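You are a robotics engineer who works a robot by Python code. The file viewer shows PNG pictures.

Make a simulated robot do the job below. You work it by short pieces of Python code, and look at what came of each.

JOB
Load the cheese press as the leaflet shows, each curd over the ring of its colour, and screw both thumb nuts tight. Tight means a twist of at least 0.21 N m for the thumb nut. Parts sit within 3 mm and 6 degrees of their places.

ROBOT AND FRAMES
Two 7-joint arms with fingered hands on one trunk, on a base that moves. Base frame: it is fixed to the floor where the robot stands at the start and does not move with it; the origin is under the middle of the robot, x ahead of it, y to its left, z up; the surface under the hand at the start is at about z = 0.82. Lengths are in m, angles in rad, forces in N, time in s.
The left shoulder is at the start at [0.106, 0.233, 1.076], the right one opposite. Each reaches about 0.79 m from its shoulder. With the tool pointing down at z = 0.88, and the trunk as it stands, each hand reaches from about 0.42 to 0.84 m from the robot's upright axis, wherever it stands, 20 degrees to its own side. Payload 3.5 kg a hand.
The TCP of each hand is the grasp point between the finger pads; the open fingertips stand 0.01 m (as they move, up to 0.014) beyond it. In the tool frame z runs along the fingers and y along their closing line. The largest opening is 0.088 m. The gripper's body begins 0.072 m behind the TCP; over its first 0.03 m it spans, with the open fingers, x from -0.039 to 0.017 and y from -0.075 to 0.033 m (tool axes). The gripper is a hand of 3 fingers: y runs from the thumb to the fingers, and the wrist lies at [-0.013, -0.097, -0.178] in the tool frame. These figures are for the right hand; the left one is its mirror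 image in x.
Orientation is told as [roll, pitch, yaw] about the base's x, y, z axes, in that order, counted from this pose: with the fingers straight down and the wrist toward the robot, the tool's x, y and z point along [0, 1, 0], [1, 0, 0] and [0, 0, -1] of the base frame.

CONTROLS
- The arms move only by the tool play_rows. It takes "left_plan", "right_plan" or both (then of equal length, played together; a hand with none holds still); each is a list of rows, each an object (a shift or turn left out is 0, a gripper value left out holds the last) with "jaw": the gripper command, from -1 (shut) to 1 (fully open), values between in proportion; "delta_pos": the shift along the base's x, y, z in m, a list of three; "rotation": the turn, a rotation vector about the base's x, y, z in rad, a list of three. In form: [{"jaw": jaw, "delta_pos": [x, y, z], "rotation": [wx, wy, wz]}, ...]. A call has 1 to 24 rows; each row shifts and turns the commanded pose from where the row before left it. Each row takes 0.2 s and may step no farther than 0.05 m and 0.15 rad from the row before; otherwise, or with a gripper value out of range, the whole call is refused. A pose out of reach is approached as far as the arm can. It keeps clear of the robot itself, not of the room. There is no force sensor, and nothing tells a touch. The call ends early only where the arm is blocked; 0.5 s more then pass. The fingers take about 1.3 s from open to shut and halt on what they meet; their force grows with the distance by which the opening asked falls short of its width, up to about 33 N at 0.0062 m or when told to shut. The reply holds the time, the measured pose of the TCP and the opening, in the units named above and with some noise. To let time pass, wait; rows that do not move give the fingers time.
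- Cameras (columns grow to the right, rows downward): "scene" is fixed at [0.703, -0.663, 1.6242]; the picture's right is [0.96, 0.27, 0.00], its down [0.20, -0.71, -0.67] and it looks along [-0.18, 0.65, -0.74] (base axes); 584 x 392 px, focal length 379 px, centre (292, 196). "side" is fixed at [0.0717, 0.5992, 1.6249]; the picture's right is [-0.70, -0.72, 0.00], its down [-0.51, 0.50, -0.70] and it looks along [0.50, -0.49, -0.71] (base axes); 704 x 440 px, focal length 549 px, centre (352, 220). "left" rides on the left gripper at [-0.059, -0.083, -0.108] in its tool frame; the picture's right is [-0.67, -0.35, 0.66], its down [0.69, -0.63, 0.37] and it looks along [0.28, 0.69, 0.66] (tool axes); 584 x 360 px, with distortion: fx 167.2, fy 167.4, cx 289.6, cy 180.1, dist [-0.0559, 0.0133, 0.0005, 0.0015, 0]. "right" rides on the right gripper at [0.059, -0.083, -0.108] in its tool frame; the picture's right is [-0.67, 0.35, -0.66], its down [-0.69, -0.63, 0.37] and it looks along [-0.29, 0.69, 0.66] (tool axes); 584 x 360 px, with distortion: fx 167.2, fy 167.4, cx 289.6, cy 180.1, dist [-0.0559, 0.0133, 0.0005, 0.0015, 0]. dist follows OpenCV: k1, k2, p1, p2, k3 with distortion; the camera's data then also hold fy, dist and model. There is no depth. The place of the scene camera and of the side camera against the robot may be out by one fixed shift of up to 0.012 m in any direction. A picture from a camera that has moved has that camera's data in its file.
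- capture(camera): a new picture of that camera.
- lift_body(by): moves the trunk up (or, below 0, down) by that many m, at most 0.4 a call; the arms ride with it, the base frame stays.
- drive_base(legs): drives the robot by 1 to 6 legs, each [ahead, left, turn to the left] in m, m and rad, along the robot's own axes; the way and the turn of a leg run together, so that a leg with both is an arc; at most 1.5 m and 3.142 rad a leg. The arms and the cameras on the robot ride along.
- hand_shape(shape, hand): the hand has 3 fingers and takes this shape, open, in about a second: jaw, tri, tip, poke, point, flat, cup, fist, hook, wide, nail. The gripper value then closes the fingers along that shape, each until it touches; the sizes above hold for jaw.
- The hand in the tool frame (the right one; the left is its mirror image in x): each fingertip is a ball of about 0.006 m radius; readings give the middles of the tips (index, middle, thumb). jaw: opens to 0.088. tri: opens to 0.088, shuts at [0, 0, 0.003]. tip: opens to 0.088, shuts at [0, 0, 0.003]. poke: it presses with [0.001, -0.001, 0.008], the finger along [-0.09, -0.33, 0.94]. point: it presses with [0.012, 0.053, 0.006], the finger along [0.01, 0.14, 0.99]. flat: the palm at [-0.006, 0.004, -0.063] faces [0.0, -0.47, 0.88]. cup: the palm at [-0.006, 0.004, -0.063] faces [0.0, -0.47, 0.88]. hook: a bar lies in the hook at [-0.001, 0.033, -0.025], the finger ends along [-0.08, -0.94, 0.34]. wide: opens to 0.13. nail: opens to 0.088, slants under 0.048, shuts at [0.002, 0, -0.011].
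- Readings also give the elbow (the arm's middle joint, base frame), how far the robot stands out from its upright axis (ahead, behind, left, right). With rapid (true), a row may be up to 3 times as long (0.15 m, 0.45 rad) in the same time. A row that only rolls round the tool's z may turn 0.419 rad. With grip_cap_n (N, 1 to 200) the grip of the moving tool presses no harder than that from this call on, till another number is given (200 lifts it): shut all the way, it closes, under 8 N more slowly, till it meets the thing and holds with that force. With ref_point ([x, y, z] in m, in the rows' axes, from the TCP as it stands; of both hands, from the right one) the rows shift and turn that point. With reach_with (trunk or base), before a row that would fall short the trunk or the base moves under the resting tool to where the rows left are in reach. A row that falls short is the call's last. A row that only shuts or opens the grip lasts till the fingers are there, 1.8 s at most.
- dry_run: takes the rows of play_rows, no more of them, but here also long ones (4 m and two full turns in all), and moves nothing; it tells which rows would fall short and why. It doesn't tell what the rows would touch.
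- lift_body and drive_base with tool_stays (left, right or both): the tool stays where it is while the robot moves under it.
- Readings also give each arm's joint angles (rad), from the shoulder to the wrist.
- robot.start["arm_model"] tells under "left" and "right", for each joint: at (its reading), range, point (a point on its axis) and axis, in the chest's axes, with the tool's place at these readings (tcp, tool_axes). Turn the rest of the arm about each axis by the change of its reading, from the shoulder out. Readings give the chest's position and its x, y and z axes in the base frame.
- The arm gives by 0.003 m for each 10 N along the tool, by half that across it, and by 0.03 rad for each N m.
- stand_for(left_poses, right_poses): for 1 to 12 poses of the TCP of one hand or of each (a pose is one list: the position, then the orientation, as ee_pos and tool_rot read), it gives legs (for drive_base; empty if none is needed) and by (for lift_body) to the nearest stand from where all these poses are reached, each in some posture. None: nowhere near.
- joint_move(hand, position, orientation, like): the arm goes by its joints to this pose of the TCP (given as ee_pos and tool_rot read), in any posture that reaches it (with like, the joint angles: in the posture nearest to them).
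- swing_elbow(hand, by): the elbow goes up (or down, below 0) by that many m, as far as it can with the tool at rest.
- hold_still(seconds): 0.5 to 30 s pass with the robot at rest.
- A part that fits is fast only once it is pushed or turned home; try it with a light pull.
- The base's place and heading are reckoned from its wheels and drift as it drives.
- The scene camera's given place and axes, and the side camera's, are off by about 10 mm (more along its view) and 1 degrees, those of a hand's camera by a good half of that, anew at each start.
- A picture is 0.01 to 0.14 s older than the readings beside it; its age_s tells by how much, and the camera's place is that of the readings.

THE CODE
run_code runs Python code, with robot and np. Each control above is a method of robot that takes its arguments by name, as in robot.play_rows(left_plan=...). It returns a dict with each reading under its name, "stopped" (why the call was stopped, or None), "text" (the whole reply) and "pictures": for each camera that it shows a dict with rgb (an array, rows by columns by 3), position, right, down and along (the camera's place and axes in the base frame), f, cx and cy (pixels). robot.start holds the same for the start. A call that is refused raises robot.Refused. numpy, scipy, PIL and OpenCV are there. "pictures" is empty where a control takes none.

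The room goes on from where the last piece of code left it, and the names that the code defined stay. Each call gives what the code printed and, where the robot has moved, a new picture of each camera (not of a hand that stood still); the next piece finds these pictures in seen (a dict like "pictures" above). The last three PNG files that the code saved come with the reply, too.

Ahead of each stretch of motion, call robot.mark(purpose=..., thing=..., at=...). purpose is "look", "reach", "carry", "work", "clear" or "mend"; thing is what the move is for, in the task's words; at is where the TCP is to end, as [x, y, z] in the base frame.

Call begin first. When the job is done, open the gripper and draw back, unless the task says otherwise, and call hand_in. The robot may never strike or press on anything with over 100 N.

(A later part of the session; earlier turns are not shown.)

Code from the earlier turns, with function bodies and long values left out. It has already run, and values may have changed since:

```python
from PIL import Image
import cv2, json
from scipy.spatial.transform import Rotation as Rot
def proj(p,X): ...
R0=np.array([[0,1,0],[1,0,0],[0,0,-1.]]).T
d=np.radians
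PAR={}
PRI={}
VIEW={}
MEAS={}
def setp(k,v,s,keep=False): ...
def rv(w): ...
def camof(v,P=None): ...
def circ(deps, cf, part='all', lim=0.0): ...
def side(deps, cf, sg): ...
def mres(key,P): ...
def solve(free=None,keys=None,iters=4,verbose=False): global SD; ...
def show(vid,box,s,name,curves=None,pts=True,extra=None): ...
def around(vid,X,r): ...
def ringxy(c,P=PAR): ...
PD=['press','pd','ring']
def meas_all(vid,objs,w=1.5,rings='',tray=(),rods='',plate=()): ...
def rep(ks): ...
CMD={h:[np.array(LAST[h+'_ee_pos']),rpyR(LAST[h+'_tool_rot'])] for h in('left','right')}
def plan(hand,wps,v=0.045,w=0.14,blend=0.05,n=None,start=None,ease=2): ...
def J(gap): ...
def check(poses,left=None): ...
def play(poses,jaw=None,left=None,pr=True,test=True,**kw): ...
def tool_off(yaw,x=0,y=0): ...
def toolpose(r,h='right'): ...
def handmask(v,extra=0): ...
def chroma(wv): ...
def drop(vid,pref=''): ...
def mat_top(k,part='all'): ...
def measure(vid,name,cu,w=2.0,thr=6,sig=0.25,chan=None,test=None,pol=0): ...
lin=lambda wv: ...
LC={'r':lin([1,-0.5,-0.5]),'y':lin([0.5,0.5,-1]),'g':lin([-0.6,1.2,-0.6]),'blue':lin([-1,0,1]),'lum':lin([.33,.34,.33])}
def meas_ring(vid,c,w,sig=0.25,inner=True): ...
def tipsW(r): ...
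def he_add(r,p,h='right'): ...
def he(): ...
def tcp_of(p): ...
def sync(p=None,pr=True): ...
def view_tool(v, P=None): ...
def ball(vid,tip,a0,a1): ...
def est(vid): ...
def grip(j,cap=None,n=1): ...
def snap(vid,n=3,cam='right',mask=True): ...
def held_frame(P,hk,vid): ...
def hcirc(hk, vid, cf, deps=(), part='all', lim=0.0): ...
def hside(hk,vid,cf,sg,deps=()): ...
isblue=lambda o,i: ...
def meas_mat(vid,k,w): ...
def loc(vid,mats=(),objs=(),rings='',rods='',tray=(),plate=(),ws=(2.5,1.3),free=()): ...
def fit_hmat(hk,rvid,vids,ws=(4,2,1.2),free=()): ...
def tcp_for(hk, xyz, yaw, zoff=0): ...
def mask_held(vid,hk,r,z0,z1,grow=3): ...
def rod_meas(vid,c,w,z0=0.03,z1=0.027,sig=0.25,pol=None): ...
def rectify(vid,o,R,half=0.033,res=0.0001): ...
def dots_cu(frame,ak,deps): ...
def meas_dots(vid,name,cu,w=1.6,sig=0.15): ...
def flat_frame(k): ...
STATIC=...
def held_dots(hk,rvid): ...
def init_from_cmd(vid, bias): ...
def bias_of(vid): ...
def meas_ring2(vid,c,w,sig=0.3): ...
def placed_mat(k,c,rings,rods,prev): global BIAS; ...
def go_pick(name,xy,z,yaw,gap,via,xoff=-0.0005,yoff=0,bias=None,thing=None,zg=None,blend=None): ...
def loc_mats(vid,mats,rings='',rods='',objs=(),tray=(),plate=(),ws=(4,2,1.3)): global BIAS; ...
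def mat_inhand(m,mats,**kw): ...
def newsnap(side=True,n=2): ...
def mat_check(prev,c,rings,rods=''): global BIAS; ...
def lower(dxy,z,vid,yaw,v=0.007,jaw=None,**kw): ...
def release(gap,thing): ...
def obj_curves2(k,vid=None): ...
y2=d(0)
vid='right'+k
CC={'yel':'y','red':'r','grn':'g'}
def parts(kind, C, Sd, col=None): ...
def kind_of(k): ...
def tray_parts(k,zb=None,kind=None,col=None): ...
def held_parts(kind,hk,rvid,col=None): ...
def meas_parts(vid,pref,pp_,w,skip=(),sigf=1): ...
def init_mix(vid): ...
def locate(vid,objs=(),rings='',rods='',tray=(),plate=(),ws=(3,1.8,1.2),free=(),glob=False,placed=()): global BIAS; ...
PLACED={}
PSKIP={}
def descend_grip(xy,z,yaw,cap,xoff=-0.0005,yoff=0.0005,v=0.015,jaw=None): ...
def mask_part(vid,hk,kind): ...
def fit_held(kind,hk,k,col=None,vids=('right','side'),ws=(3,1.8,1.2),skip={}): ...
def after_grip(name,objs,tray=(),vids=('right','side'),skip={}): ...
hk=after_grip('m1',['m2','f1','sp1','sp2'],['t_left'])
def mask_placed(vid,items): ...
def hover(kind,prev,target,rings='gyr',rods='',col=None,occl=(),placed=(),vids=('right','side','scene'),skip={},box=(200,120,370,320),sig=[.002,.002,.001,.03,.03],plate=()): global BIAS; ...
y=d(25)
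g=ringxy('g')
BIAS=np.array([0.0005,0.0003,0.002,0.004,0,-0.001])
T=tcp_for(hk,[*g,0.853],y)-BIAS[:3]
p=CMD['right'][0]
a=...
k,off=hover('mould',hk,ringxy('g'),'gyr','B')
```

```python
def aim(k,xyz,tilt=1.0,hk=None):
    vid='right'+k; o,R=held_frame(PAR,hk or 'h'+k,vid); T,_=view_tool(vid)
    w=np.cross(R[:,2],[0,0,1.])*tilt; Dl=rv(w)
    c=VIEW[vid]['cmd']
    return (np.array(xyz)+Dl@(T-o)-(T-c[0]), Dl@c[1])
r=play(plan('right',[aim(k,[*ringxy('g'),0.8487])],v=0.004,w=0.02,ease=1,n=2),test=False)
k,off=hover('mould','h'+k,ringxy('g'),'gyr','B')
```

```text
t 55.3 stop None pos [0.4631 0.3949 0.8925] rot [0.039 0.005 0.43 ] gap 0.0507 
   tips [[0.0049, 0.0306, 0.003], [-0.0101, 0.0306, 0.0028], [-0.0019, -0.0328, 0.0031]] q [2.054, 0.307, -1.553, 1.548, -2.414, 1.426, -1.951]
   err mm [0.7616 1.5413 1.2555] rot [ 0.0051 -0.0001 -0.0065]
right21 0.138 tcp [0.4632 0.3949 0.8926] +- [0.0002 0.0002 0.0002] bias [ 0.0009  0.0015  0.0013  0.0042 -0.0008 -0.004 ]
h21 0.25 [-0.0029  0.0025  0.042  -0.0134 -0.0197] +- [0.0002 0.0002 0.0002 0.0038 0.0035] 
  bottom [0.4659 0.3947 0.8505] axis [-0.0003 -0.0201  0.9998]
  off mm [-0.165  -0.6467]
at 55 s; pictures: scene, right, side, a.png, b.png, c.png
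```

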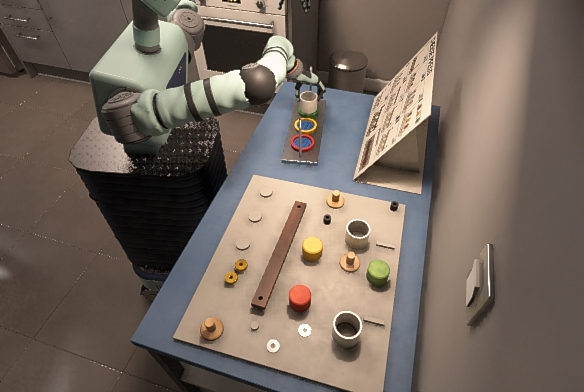

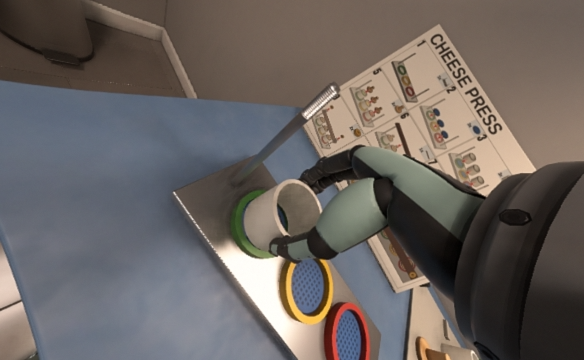

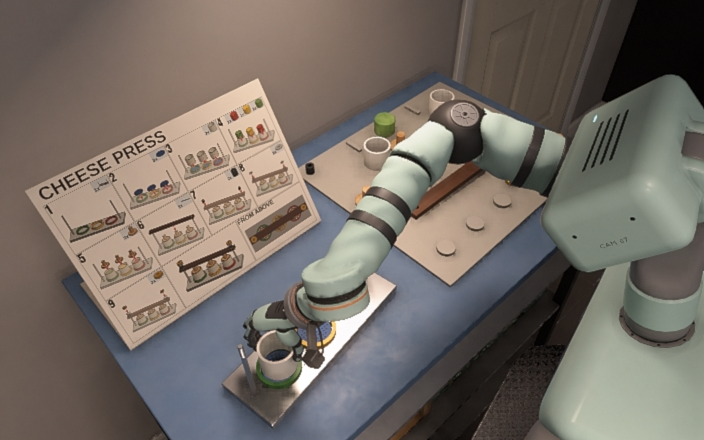

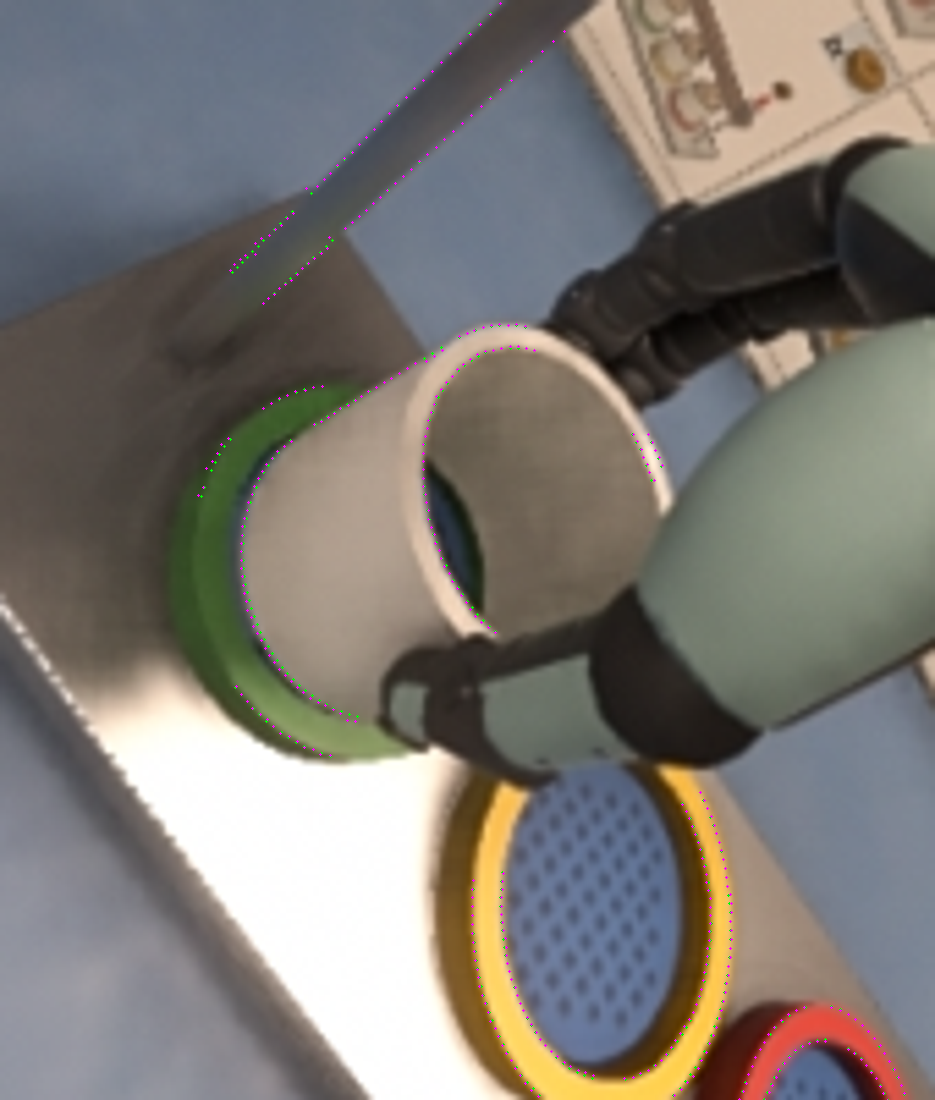

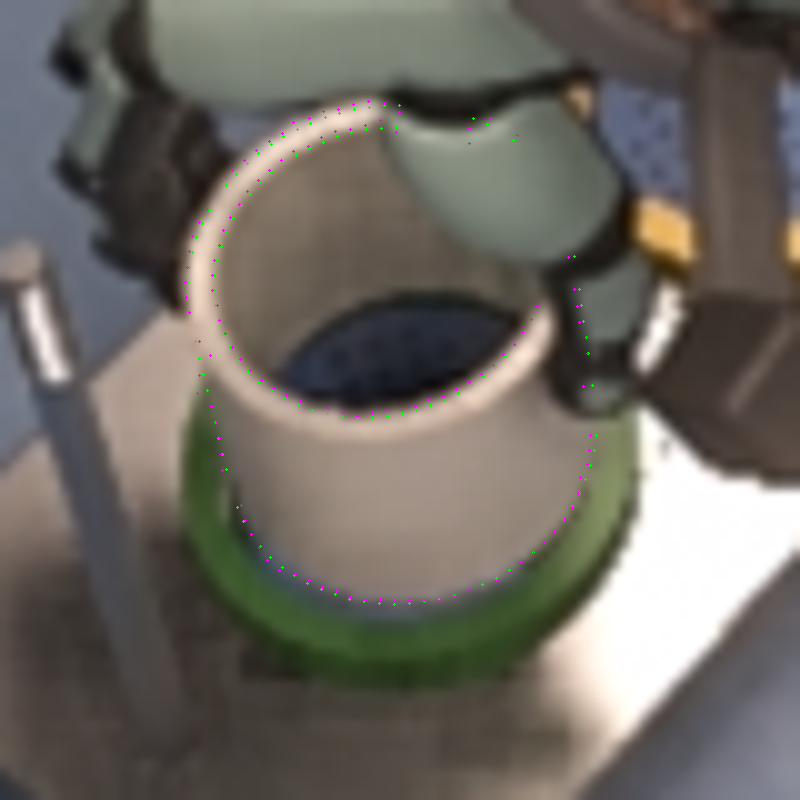

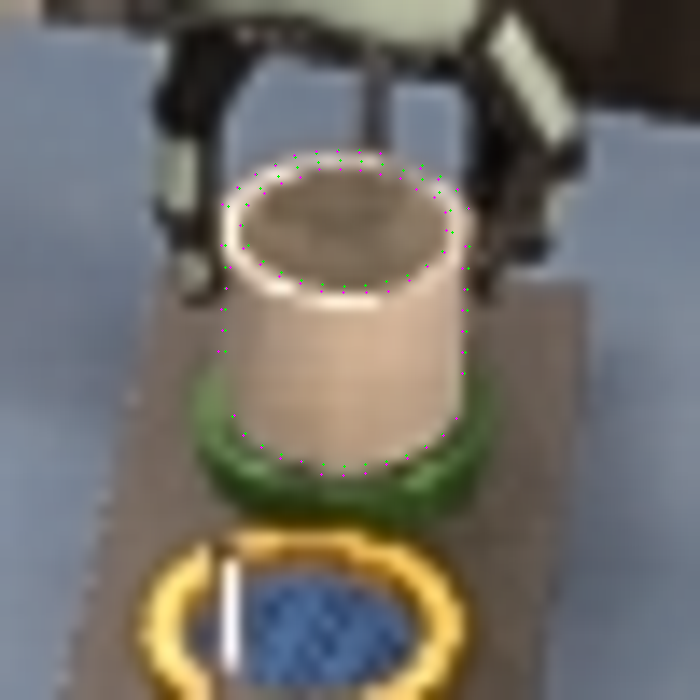

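```python
g=ringxy('g')
a=plan('right',[aim(k,[*g,0.848],0.7),aim(k,[*g,0.8385],0.7)],v=0.004,w=0.02,ease=1,blend=0.001)
r=play(a,test=False)
k,off=hover('mould','h'+k,ringxy('g'),'yr','B',skip={'right':('bot',),'side':('bot',),'scene':('bot',)},sig=[.002,.002,.003,.03,.03])
```

```text
t 56.6 stop None pos [0.4646 0.3976 0.8828] rot [0.024 0.009 0.435] gap 0.0497 
   tips [[0.0057, 0.0322, 0.0026], [-0.0087, 0.0321, 0.0033], [0.0007, -0.0312, 0.0024]] q [2.046, 0.29, -1.569, 1.525, -2.416, 1.419, -1.957]
   err mm [2.0879 3.0012 3.5351] rot [ 0.0039 -0.003  -0.0014]
right22 0.103 tcp [0.4645 0.3961 0.8832] +- [0.0002 0.0002 0.0003] bias [ 0.002   0.0016  0.0039  0.0038 -0.0025 -0.0022]
h22 0.253 [-0.0027  0.0014  0.039   0.059  -0.0305] +- [0.0002 0.0003 0.0002 0.0042 0.0039] 
  bottom [0.4662 0.395  0.8441] axis [0.0594 0.0346 0.9976]
  off mm [ 0.132  -0.3535]
at 57 s; pictures: scene, right, side, a.png, b.png, c.png
```

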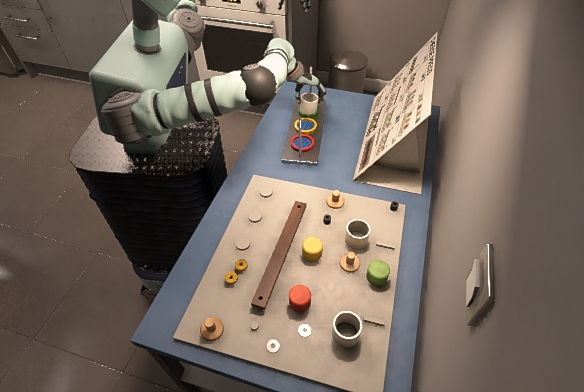

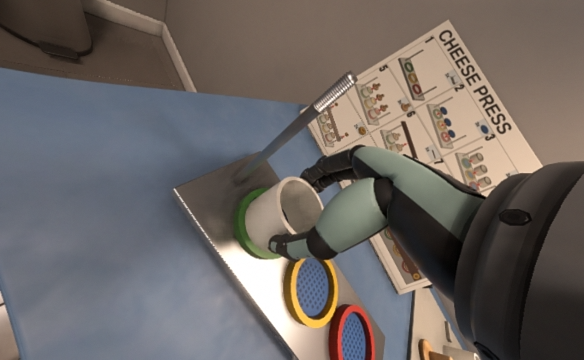

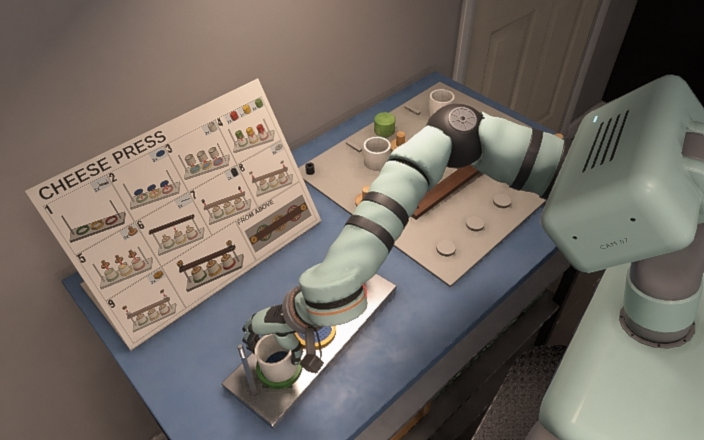

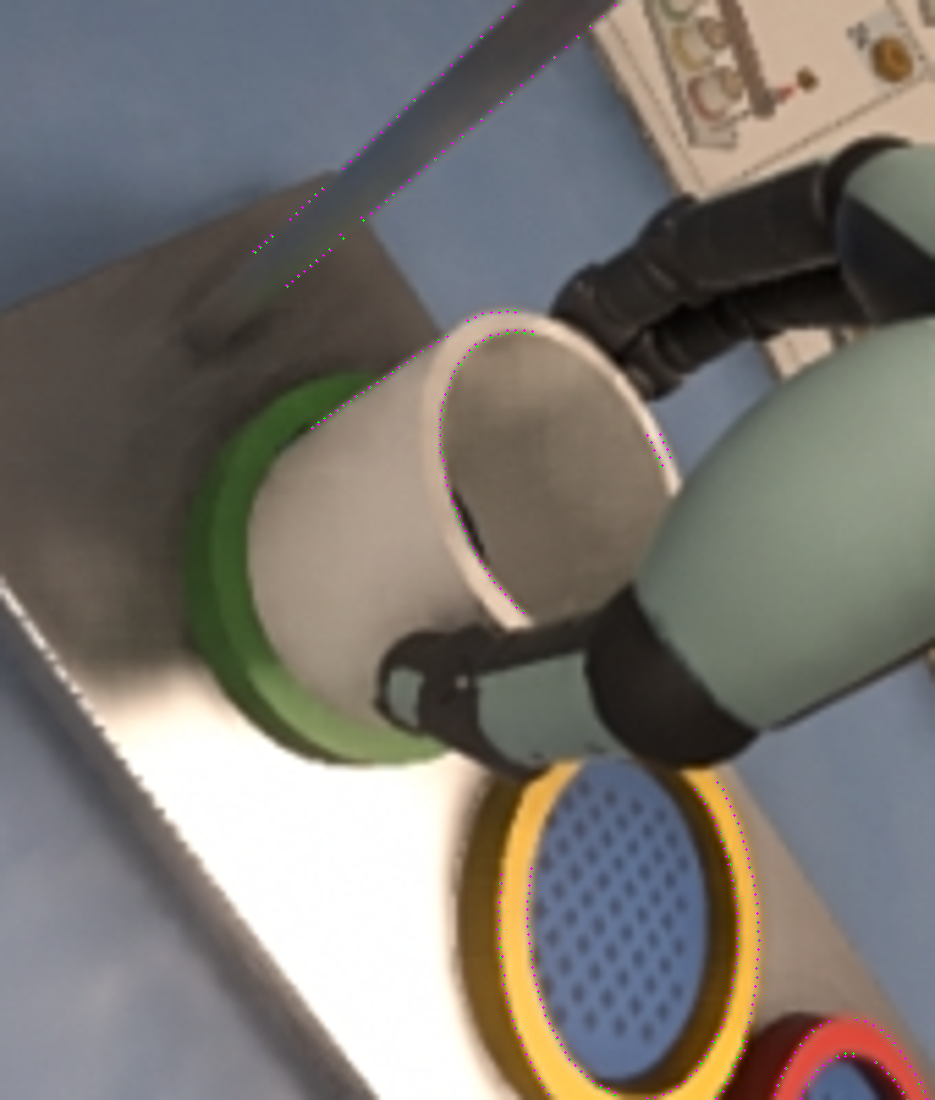

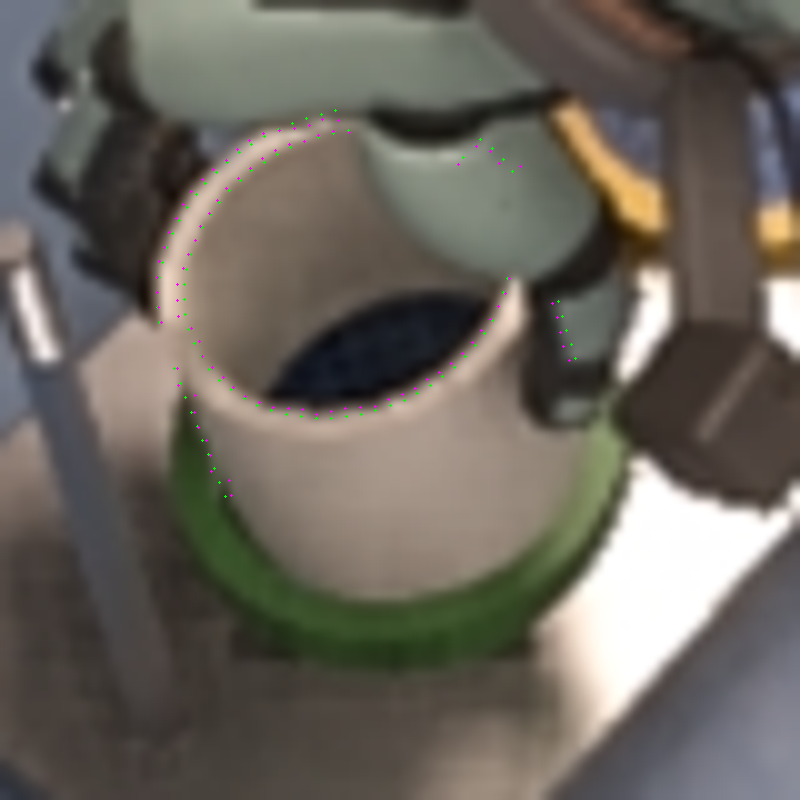

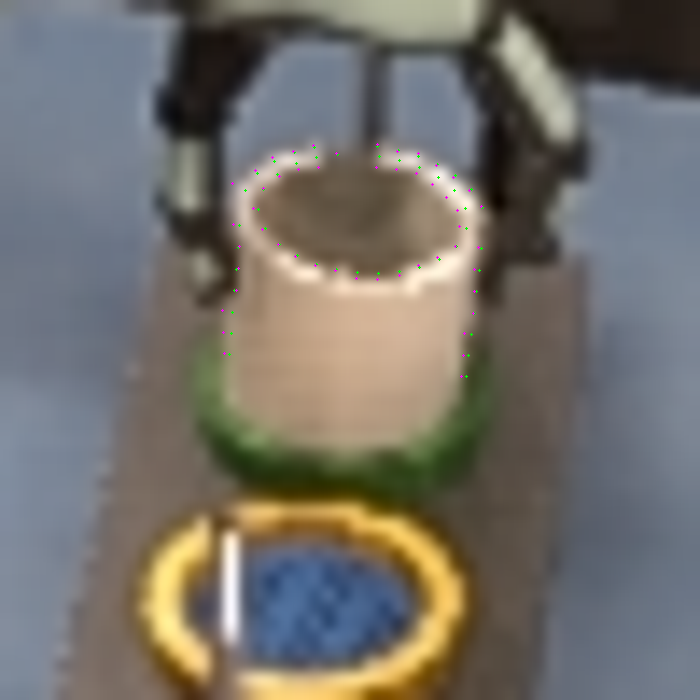

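```python
def ring_alone(vid,c,key,w=1.3):
    dp=[key,'ring']
    for nm,i,part,pol in [('Xof',0,'far',1),('Xon',0,'near',1),('Xin',1,'near',-1),('Xif',1,'far',-1)]:
        measure(vid,'h'+nm+c,circ(dp,lambda P,i=i:(*P[key],P['ring'][2],P['ring'][i]),part,0.1),w,chan=LC[c],pol=pol,thr=8)
for vid in ['right9','right12','right13','right16','right17','side1','side17','side19','scene0','scene17','scene19','left0','left1']:
    s=''
    for c in 'gyr':
        setp('tmp',ringxy(c),0.003); ring_alone(vid,c,'tmp')
        ks=[kk for kk in MEAS if kk[0]==vid and kk[1].startswith('hX')]
        if ks: solve(['tmp'],ks,3); s+=' %s %s(%d)'%(c,((PAR['tmp']-ringxy(c))*1000).round(2),sum(len(MEAS[kk]['t']) for kk in ks))
        drop(vid,'hX')
    print(vid,s)
for vid in ['right20','right21','right22']:
    for kk in MEAS:
        if kk[0]==vid: print(kk,len(MEAS[kk]['t']),mres(kk,PAR).mean().round(2),mres(kk,PAR).std().round(2),end='; ')
    print()
ims=[show(v_,(215,335,315,430),7,None,pts=False) for v_ in('side19','side22')]
Image.fromarray(np.concatenate(ims,1)).save('a.png')
```

```text
right9  g [-0.02 -0.02](114) y [-0.    0.02](184) r [ 0.08 -0.04](152)
right12  g [ 0.01 -0.01](225) y [-0.03  0.01](77) r [ 0.01 -0.  ](165)
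right13  g [ 0.02 -0.04](227) y [0.02 0.03](149) r [-0.05  0.02](186)
right16  g [ 0.04 -0.06](108) y [0.02 0.04](224) r [-0.12 -0.01](68)
right17  g [ 0.05 -0.06](87) y [-0.02  0.06](224) r [-0.02 -0.04](144)
side1  g [-0.31  0.15](156) y [-0.5   0.27](145) r [-0.38  0.37](136)
side17  g [-0.15  0.05](155) y [-0.16  0.05](128) r [-0.83 -0.48](66)
side19  g [-0.13  0.1 ](151) y [-0.13  0.01](124) r [-0.21  0.17](134)
scene0  g [-0.26 -0.13](38) y [-0.71  0.34](48) r [-0.37  0.48](50)
scene17  g [-0.21  0.37](33) y [ 1.08 -0.17](32) r [-0.03  0.24](48)
scene19  g [-0.22  0.25](37) y [-0.2   0.72](40) r [0.15 0.52](19)
left0  g [ 0.09 -0.39](116) y [-0.02 -0.33](134) r [-0.34 -0.14](143)
left1  g [-0.08 -0.05](150) y [-0.31  0.38](172) r [-0.23  0.12](214)
('right20', 'Rog') 1 0.26 0.0; ('right20', 'Rig') 1 -0.14 0.0; ('right20', 'Rong') 21 0.18 0.42; ('right20', 'Roy') 49 0.11 0.25; ('right20', 'Riy') 32 -0.13 0.14; ('right20', 'Rony') 30 0.06 0.14; ('right20', 'Rify') 42 -0.16 0.13; ('right20', 'Ror') 35 0.18 0.1; ('right20', 'Rir') 34 -0.17 0.11; ('right20', 'Ronr') 34 0.05 0.09; ('right20', 'Rifr') 31 -0.24 0.09; ('right20', 'rodB1') 39 0.09 0.18; ('right20', 'rodB-1') 40 -0.06 0.19; ('right20', 'hin') 52 0.17 0.14; ('right20', 'hof') 13 0.04 0.1; ('right20', 'hbot') 41 0.22 0.19; ('right20', 'hs-1') 17 0.05 0.25; 
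('right21', 'Rog') 8 0.03 0.11; ('right21', 'Rong') 21 0.16 0.35; ('right21', 'Roy') 48 0.12 0.19; ('right21', 'Riy') 30 -0.2 0.15; ('right21', 'Rony') 29 0.16 0.1; ('right21', 'Rify') 39 -0.14 0.12; ('right21', 'Ror') 37 0.09 0.1; ('right21', 'Rir') 36 -0.15 0.13; ('right21', 'Ronr') 36 0.01 0.13; ('right21', 'Rifr') 33 -0.26 0.09; ('right21', 'rodB1') 39 0.04 0.18; ('right21', 'rodB-1') 38 -0.06 0.34; ('right21', 'hin') 53 0.16 0.14; ('right21', 'hof') 14 0.07 0.08; ('right21', 'hbot') 42 0.43 0.23; ('right21', 'hs-1') 18 0.15 0.21; 
('right22', 'Roy') 50 0.09 0.26; ('right22', 'Riy') 32 -0.1 0.18; ('right22', 'Rony') 30 0.06 0.12; ('right22', 'Rify') 44 -0.15 0.12; ('right22', 'Ror') 35 0.13 0.1; ('right22', 'Rir') 35 -0.14 0.15; ('right22', 'Ronr') 33 -0.0 0.12; ('right22', 'Rifr') 32 -0.24 0.09; ('right22', 'rodB1') 37 -0.03 0.18; ('right22', 'rodB-1') 36 -0.02 0.15; ('right22', 'hin') 49 0.13 0.21; ('right22', 'hof') 11 -0.07 0.12; ('right22', 'hs-1') 20 0.03 0.12;
at 57 s; pictures: a.png
```

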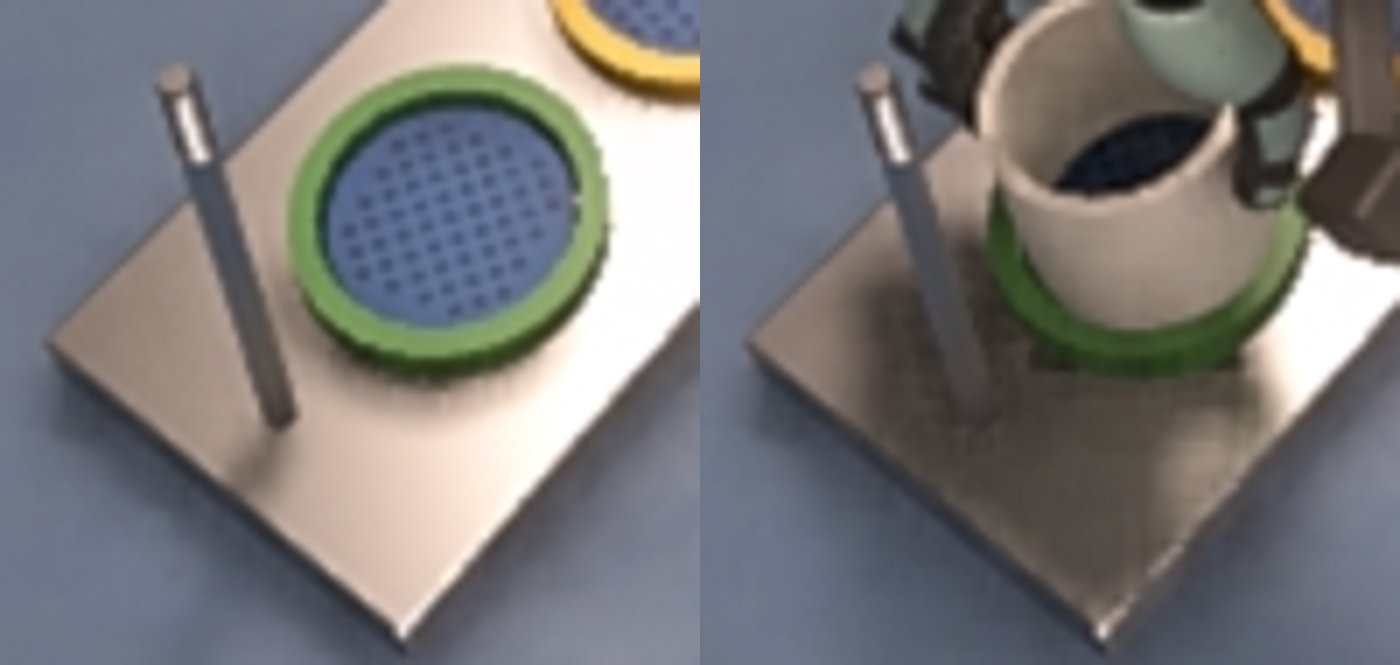

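```python
robot.mark(purpose='mend',thing='first mould',at=[0.4645,0.396,0.88])
c0=CMD['right']
s1=(c0[0]+[0,0,0.0038],c0[1])
o,R=held_frame(PAR,'h'+k,'right'+k); T,_=view_tool('right'+k)
w=np.cross(R[:,2],[0,0,1.])*0.5; Dl=rv(w)
s2=(s1[0]+(Dl@(T-o)-(T-o))+[0.0009,0.0008,0],Dl@c0[1])
r=play([s1,((s1[0]+s2[0])/2,rv(w/2)@c0[1]),s2],test=False)
k,off=hover('mould','h'+k,ringxy('g'),'yr','B',skip={'right':('bot',),'side':('bot',),'scene':('bot',)},sig=[.002,.002,.003,.03,.03])
```

```text
t 57.6 stop None pos [0.4633 0.3966 0.8849] rot [ 0.027 -0.023  0.435] gap 0.0511 
   tips [[0.0048, 0.0309, 0.0025], [-0.0105, 0.0317, 0.0024], [0.0005, -0.0321, 0.0034]] q [2.053, 0.293, -1.578, 1.553, -2.452, 1.421, -1.916]
   err mm [1.0478 1.8764 1.8867] rot [ 0.0029 -0.001  -0.0013]
right23 0.128 tcp [0.4631 0.3962 0.8854] +- [0.0002 0.0002 0.0003] bias [ 0.0009  0.0015  0.0024  0.0033 -0.001  -0.0009]
h23 0.189 [-0.003   0.001   0.0398  0.0507 -0.0156] +- [0.0002 0.0002 0.0002 0.004  0.0038] 
  bottom [0.4657 0.3952 0.8456] axis [0.0299 0.0009 0.9996]
  off mm [-0.3646 -0.1402]
at 58 s; pictures: scene, side, a.png, b.png, c.png
```

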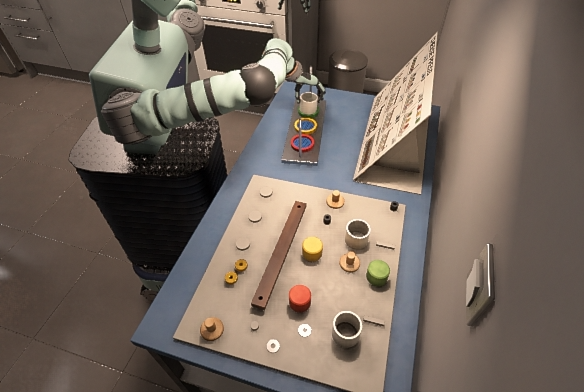

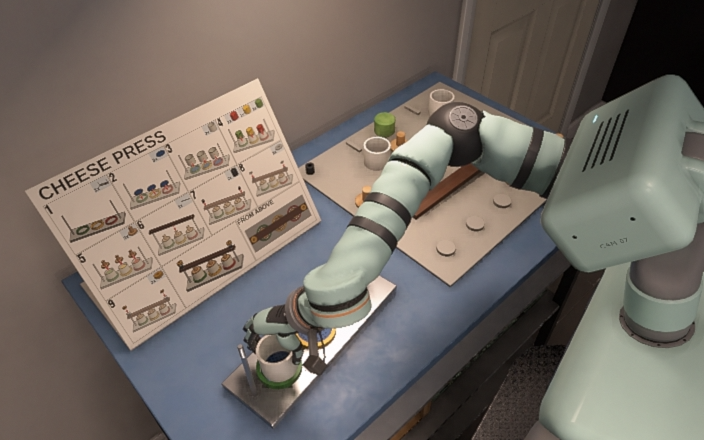

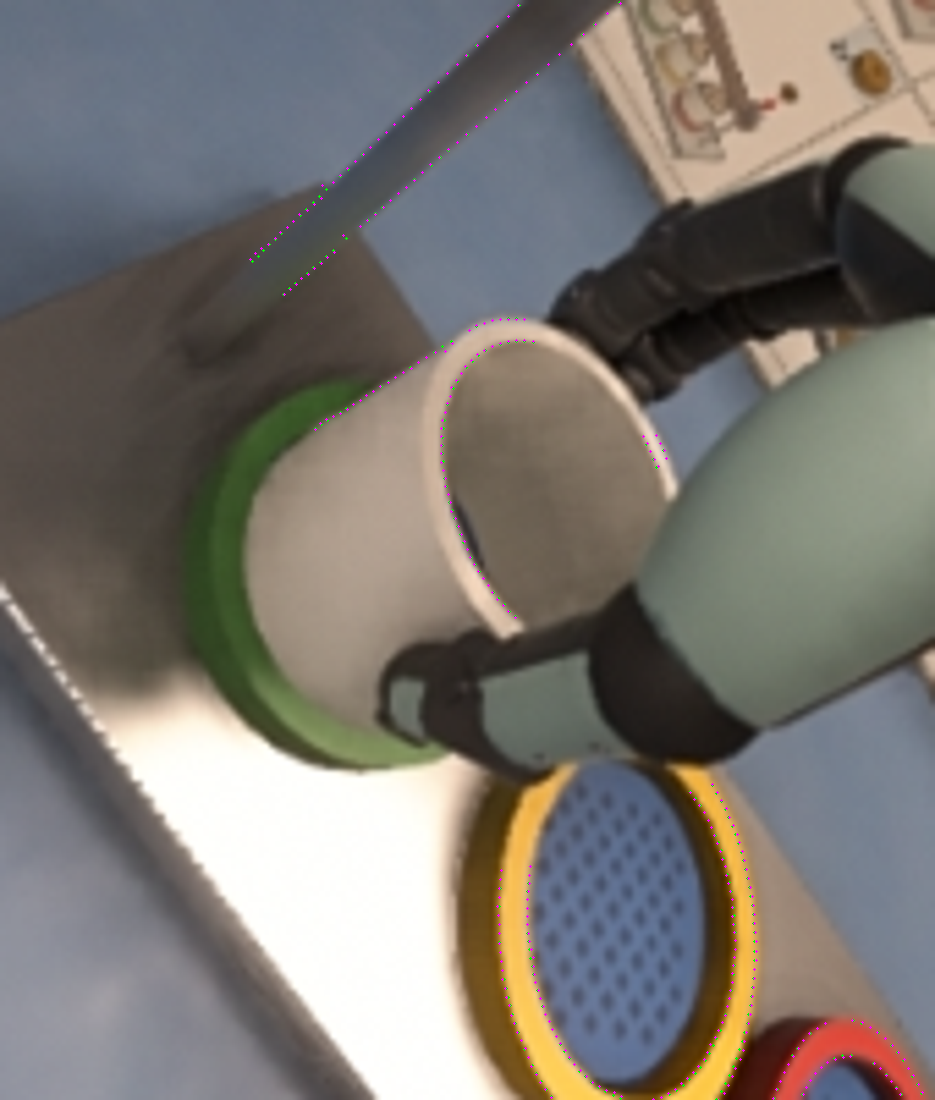

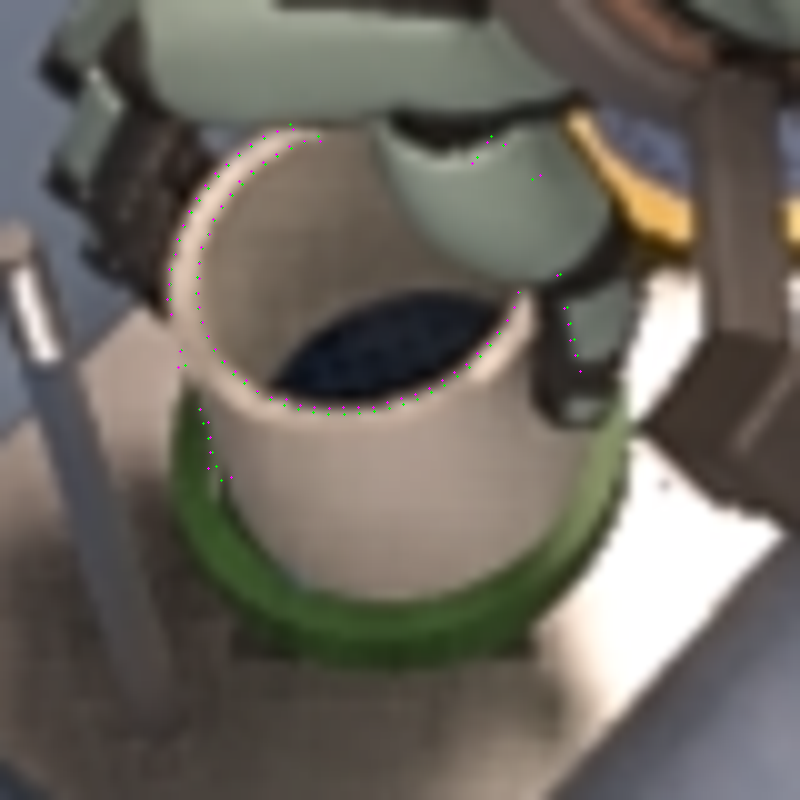

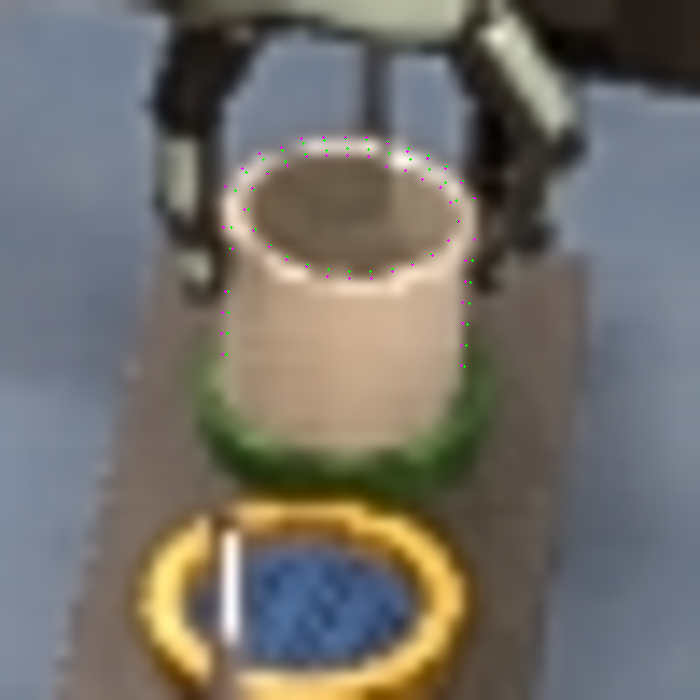

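```python
c0=CMD['right']
s1=(c0[0]+[0.0003,0.0001,0.0016],c0[1]); s2=(c0[0]+[0.0015,0.0007,0.0016],c0[1])
r=play([s1,s2,s2,(s2[0]+[0,0,-0.002],c0[1]),(s2[0]+[0,0,-0.0042],c0[1])],test=False)
k,off=hover('mould','h'+k,ringxy('g'),'yr','B',skip={'right':('bot',),'side':('bot',),'scene':('bot',)},sig=[.002,.002,.003,.03,.03])
```

```text
t 58.9 stop None pos [0.4654 0.3976 0.8833] rot [ 0.029 -0.023  0.434] gap 0.0506 
   tips [[0.0051, 0.0317, 0.0041], [-0.0095, 0.0322, 0.0034], [0.0003, -0.0321, 0.0022]] q [2.049, 0.29, -1.58, 1.545, -2.452, 1.415, -1.918]
   err mm [1.6478 2.1764 2.8867] rot [ 0.0047 -0.0002 -0.0022]
right24 0.119 tcp [0.4645 0.3973 0.8837] +- [0.0002 0.0002 0.0003] bias [ 0.0007  0.0019  0.0033  0.0042  0.0004 -0.0021]
h24 0.241 [-0.004  -0.0001  0.0391  0.0756 -0.0535] +- [0.0002 0.0002 0.0002 0.0042 0.004 ] 
  bottom [0.4664 0.395  0.8445] axis [0.0379 0.0448 0.9983]
  off mm [ 0.3727 -0.3779]
at 59 s; pictures: scene, side, a.png, b.png, c.png
```

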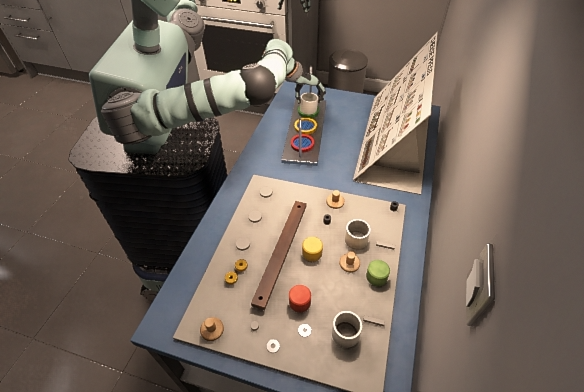

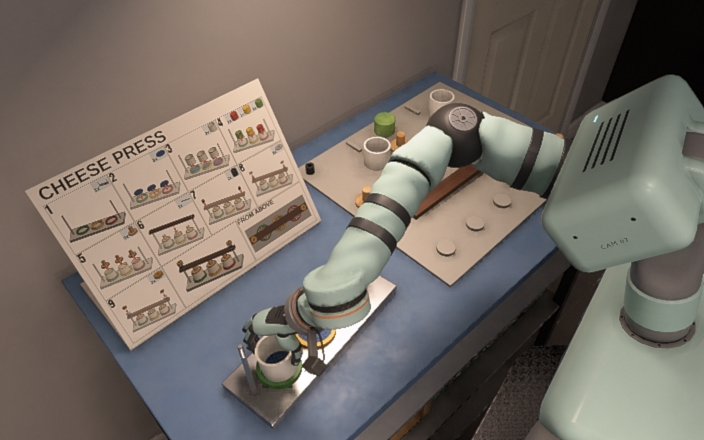

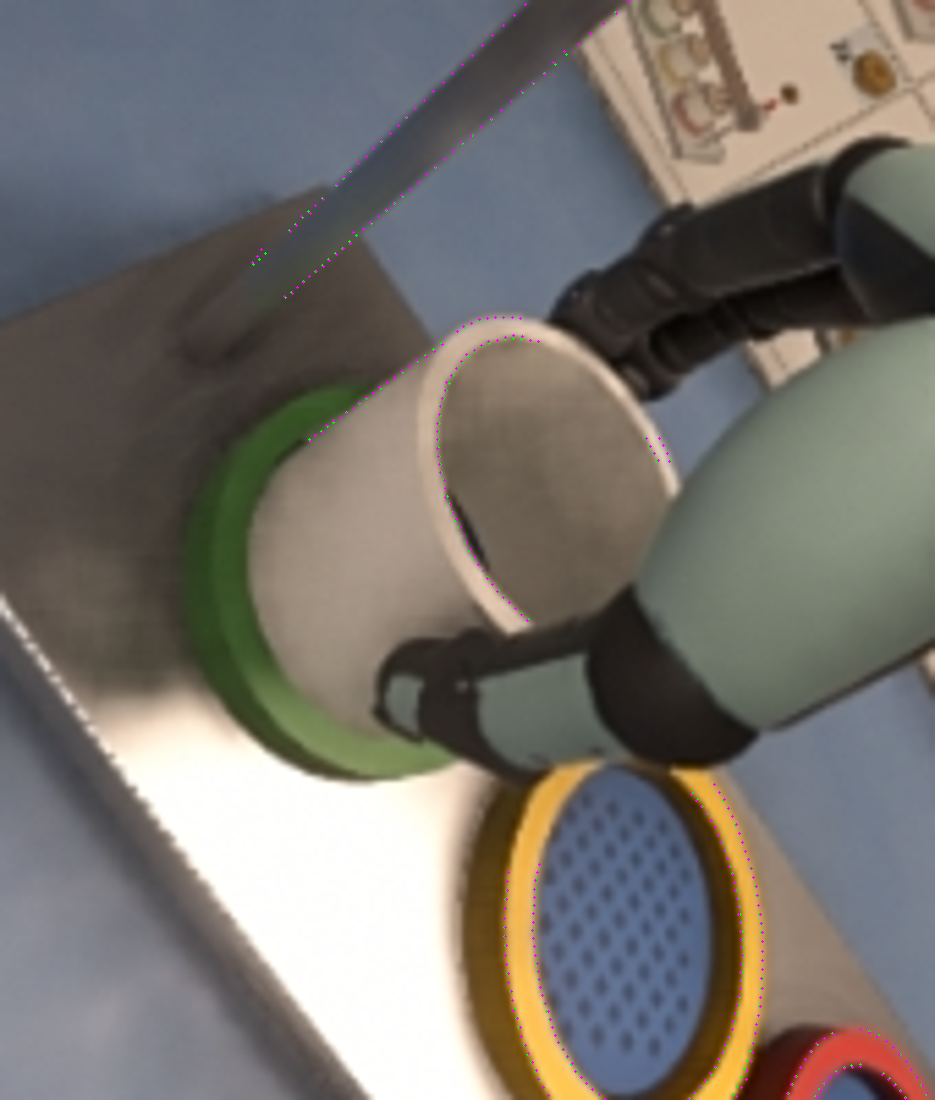

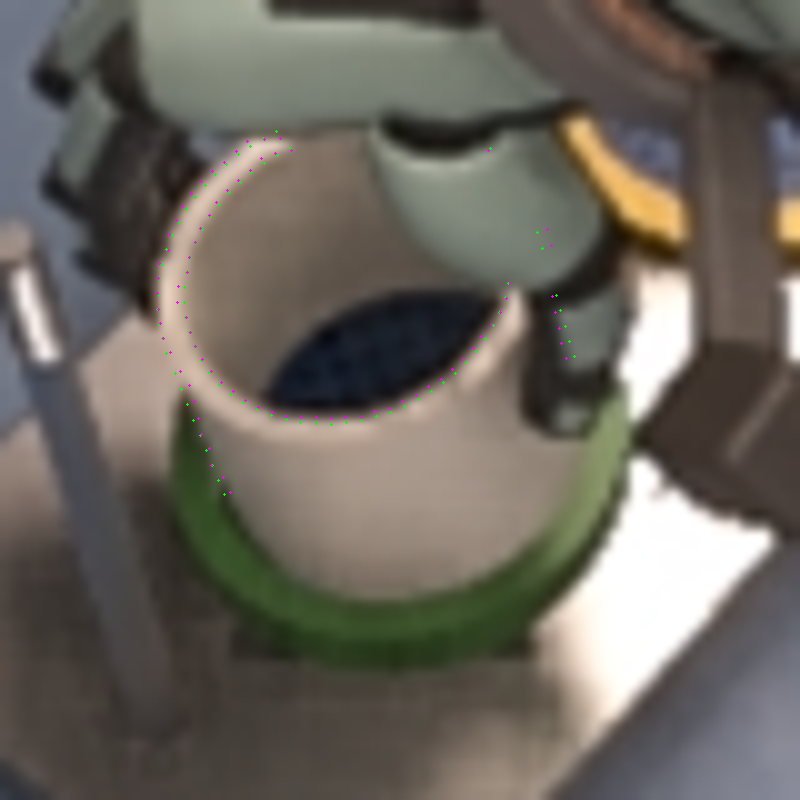

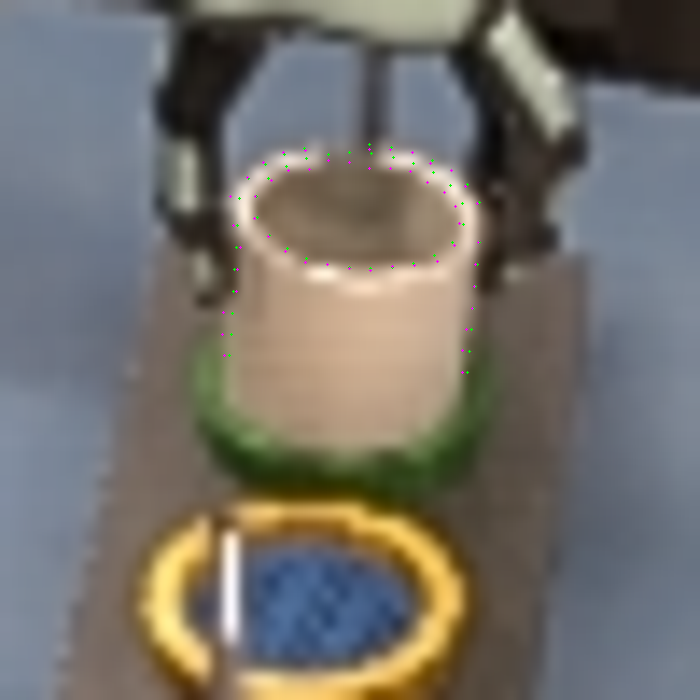

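```python
for c in('right','side','scene','left'): snap(c+'x',10,c); 
VIEW['rightx']['deps']=VIEW['right24']['deps']; PAR['v_rightx']=PAR['v_right24'].copy()
gi=circ(PD,lambda P:(*ringxy('g',P),P['ring'][2],P['ring'][1]))
show('rightx',(228,180,300,268),13,'a.png',[gi],pts=False); show('sidex',(252,345,306,392),20,'b.png',[gi],pts=False)
show('leftx',around('leftx',[*ringxy('g'),0.86],35),14,'c.png',[gi],pts=False);
```

```text
at 59 s; pictures: a.png, b.png, c.png
```

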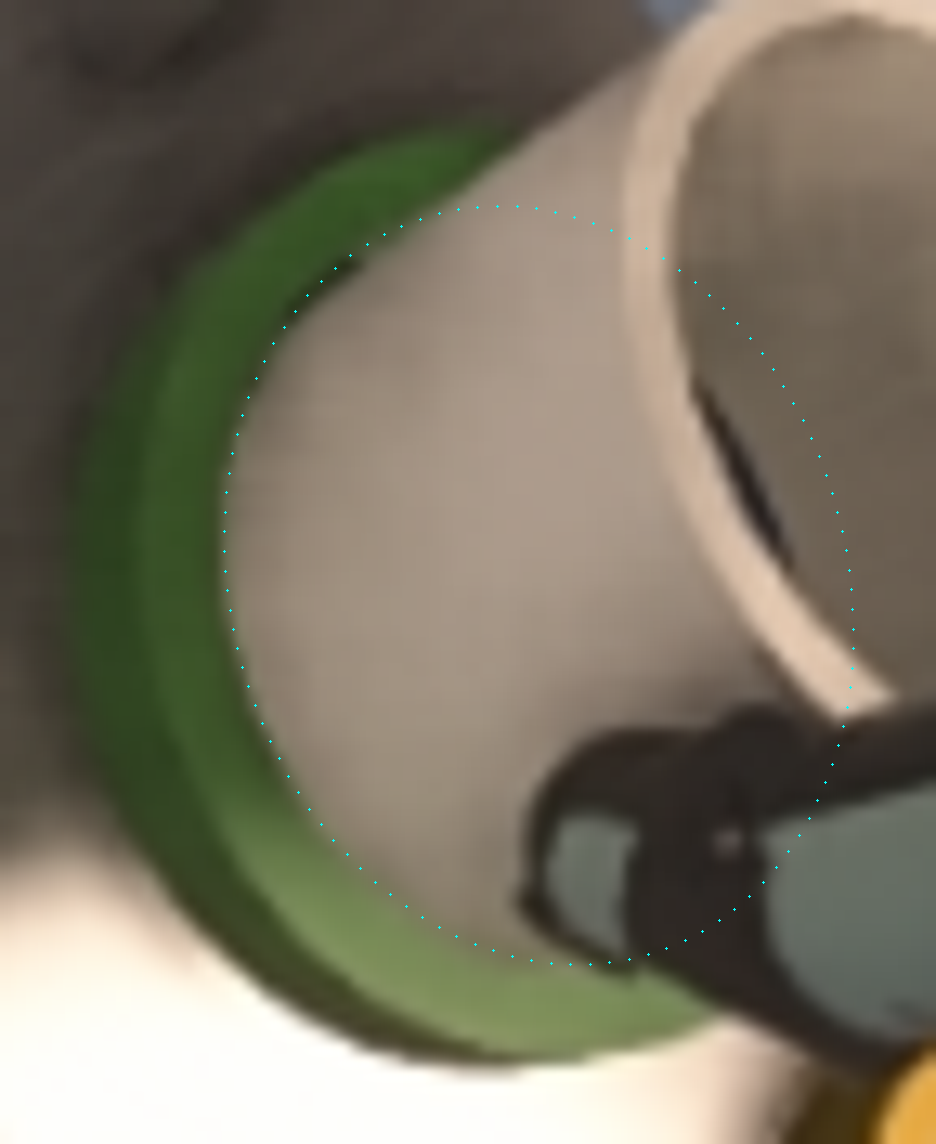

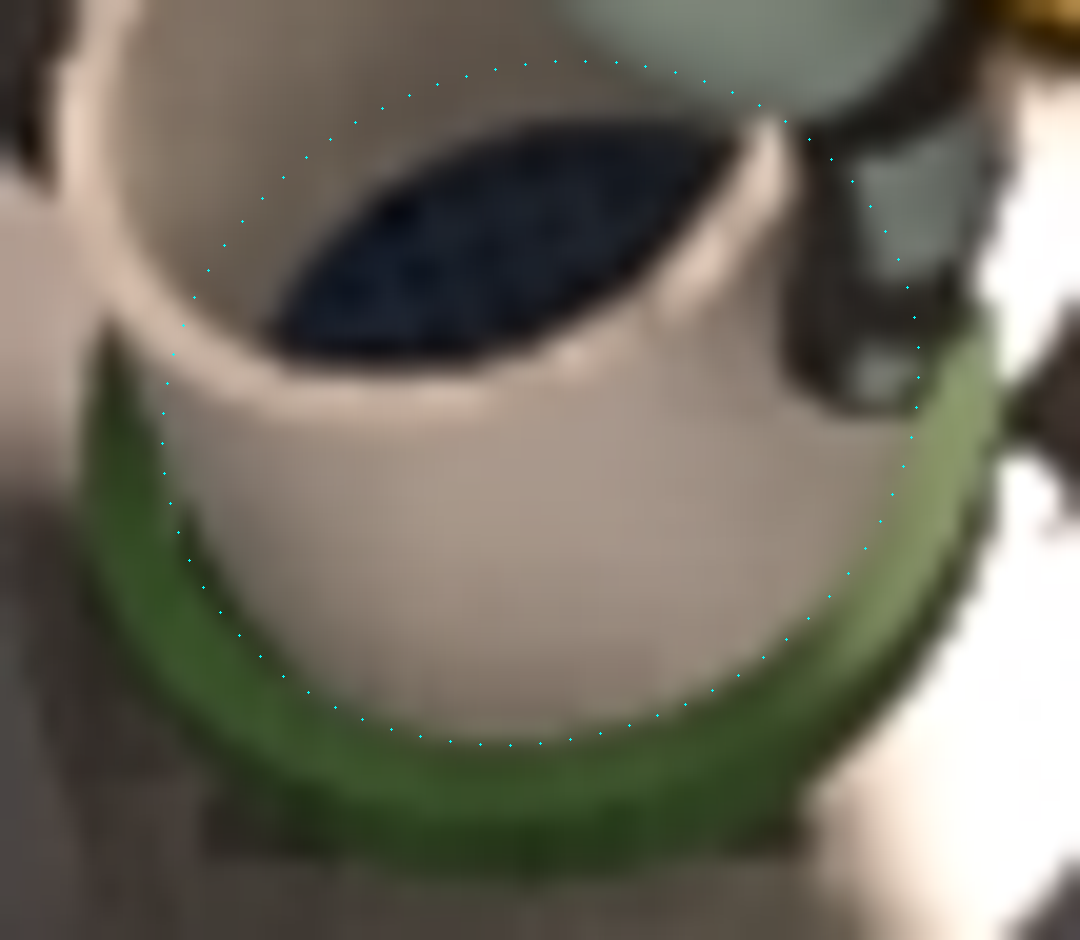

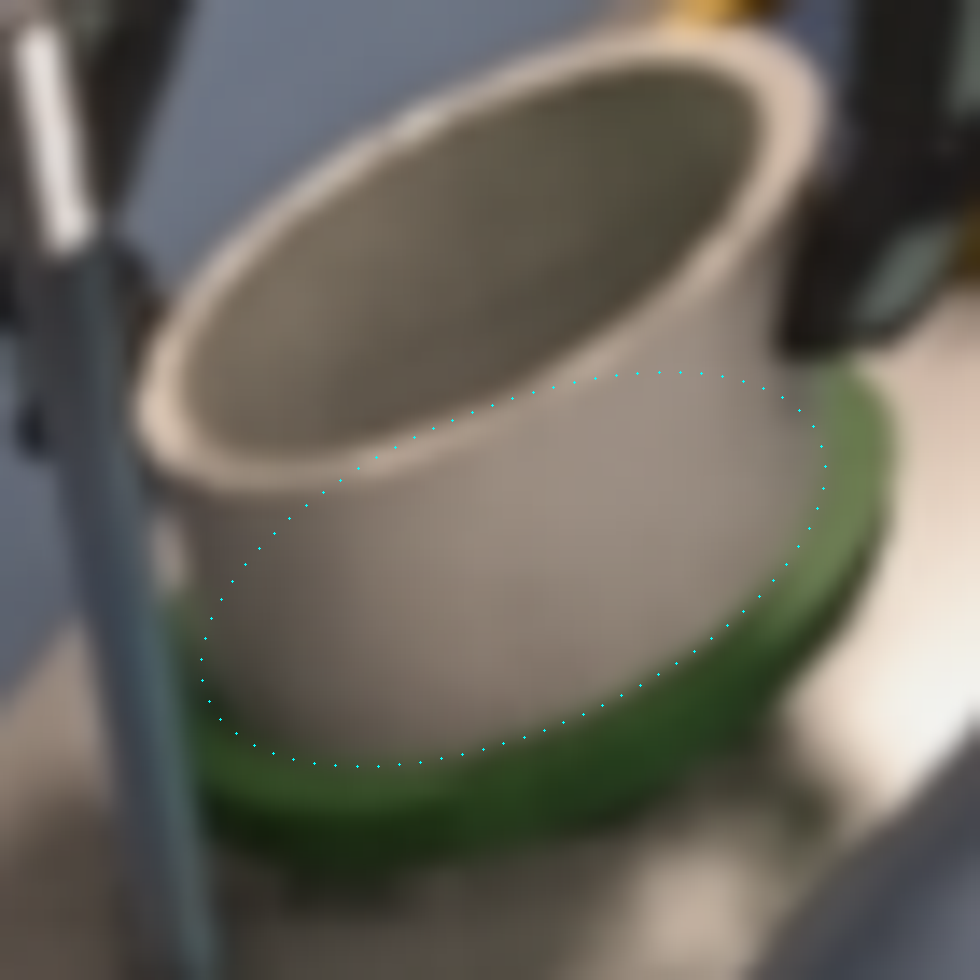

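```python
c0=CMD['right']
s1=(c0[0]+[0,0,0.0052],c0[1]); s2=(c0[0]+[0.0003,0.0009,0.0052],c0[1])
r=play([(c0[0]+[0,0,0.003],c0[1]),s1,s2],test=False)
k,off=hover('mould','h'+k,ringxy('g'),'yr','B',skip={'right':('bot',),'side':('bot',),'scene':('bot',)},sig=[.002,.002,.003,.03,.03])
show('right'+k,(228,180,300,268),12,'a.png',[gi],pts=False); show('side'+k,(252,345,306,392),18,'b.png',[gi],pts=False);
```

```text
t 59.7 stop None pos [0.4635 0.3983 0.8861] rot [ 0.029 -0.023  0.433] gap 0.0506 
   tips [[0.0051, 0.0317, 0.0041], [-0.0095, 0.0322, 0.0034], [0.0003, -0.0321, 0.0022]] q [2.058, 0.291, -1.576, 1.548, -2.445, 1.421, -1.922]
   err mm [-0.5522  1.9764  0.4867] rot [ 0.0047 -0.0002 -0.0032]
right25 0.11 tcp [0.4638 0.3967 0.8869] +- [0.0002 0.0002 0.0003] bias [-0.0002  0.0004  0.0012  0.0037 -0.0005 -0.0023]
h25 0.203 [-0.0035  0.0005  0.04    0.0642 -0.0314] +- [0.0002 0.0002 0.0002 0.0042 0.0038] 
  bottom [0.4662 0.3952 0.8468] axis [0.036  0.0205 0.9991]
  off mm [ 0.1276 -0.1979]
at 60 s; pictures: scene, right, side, c.png, a.png, b.png
```

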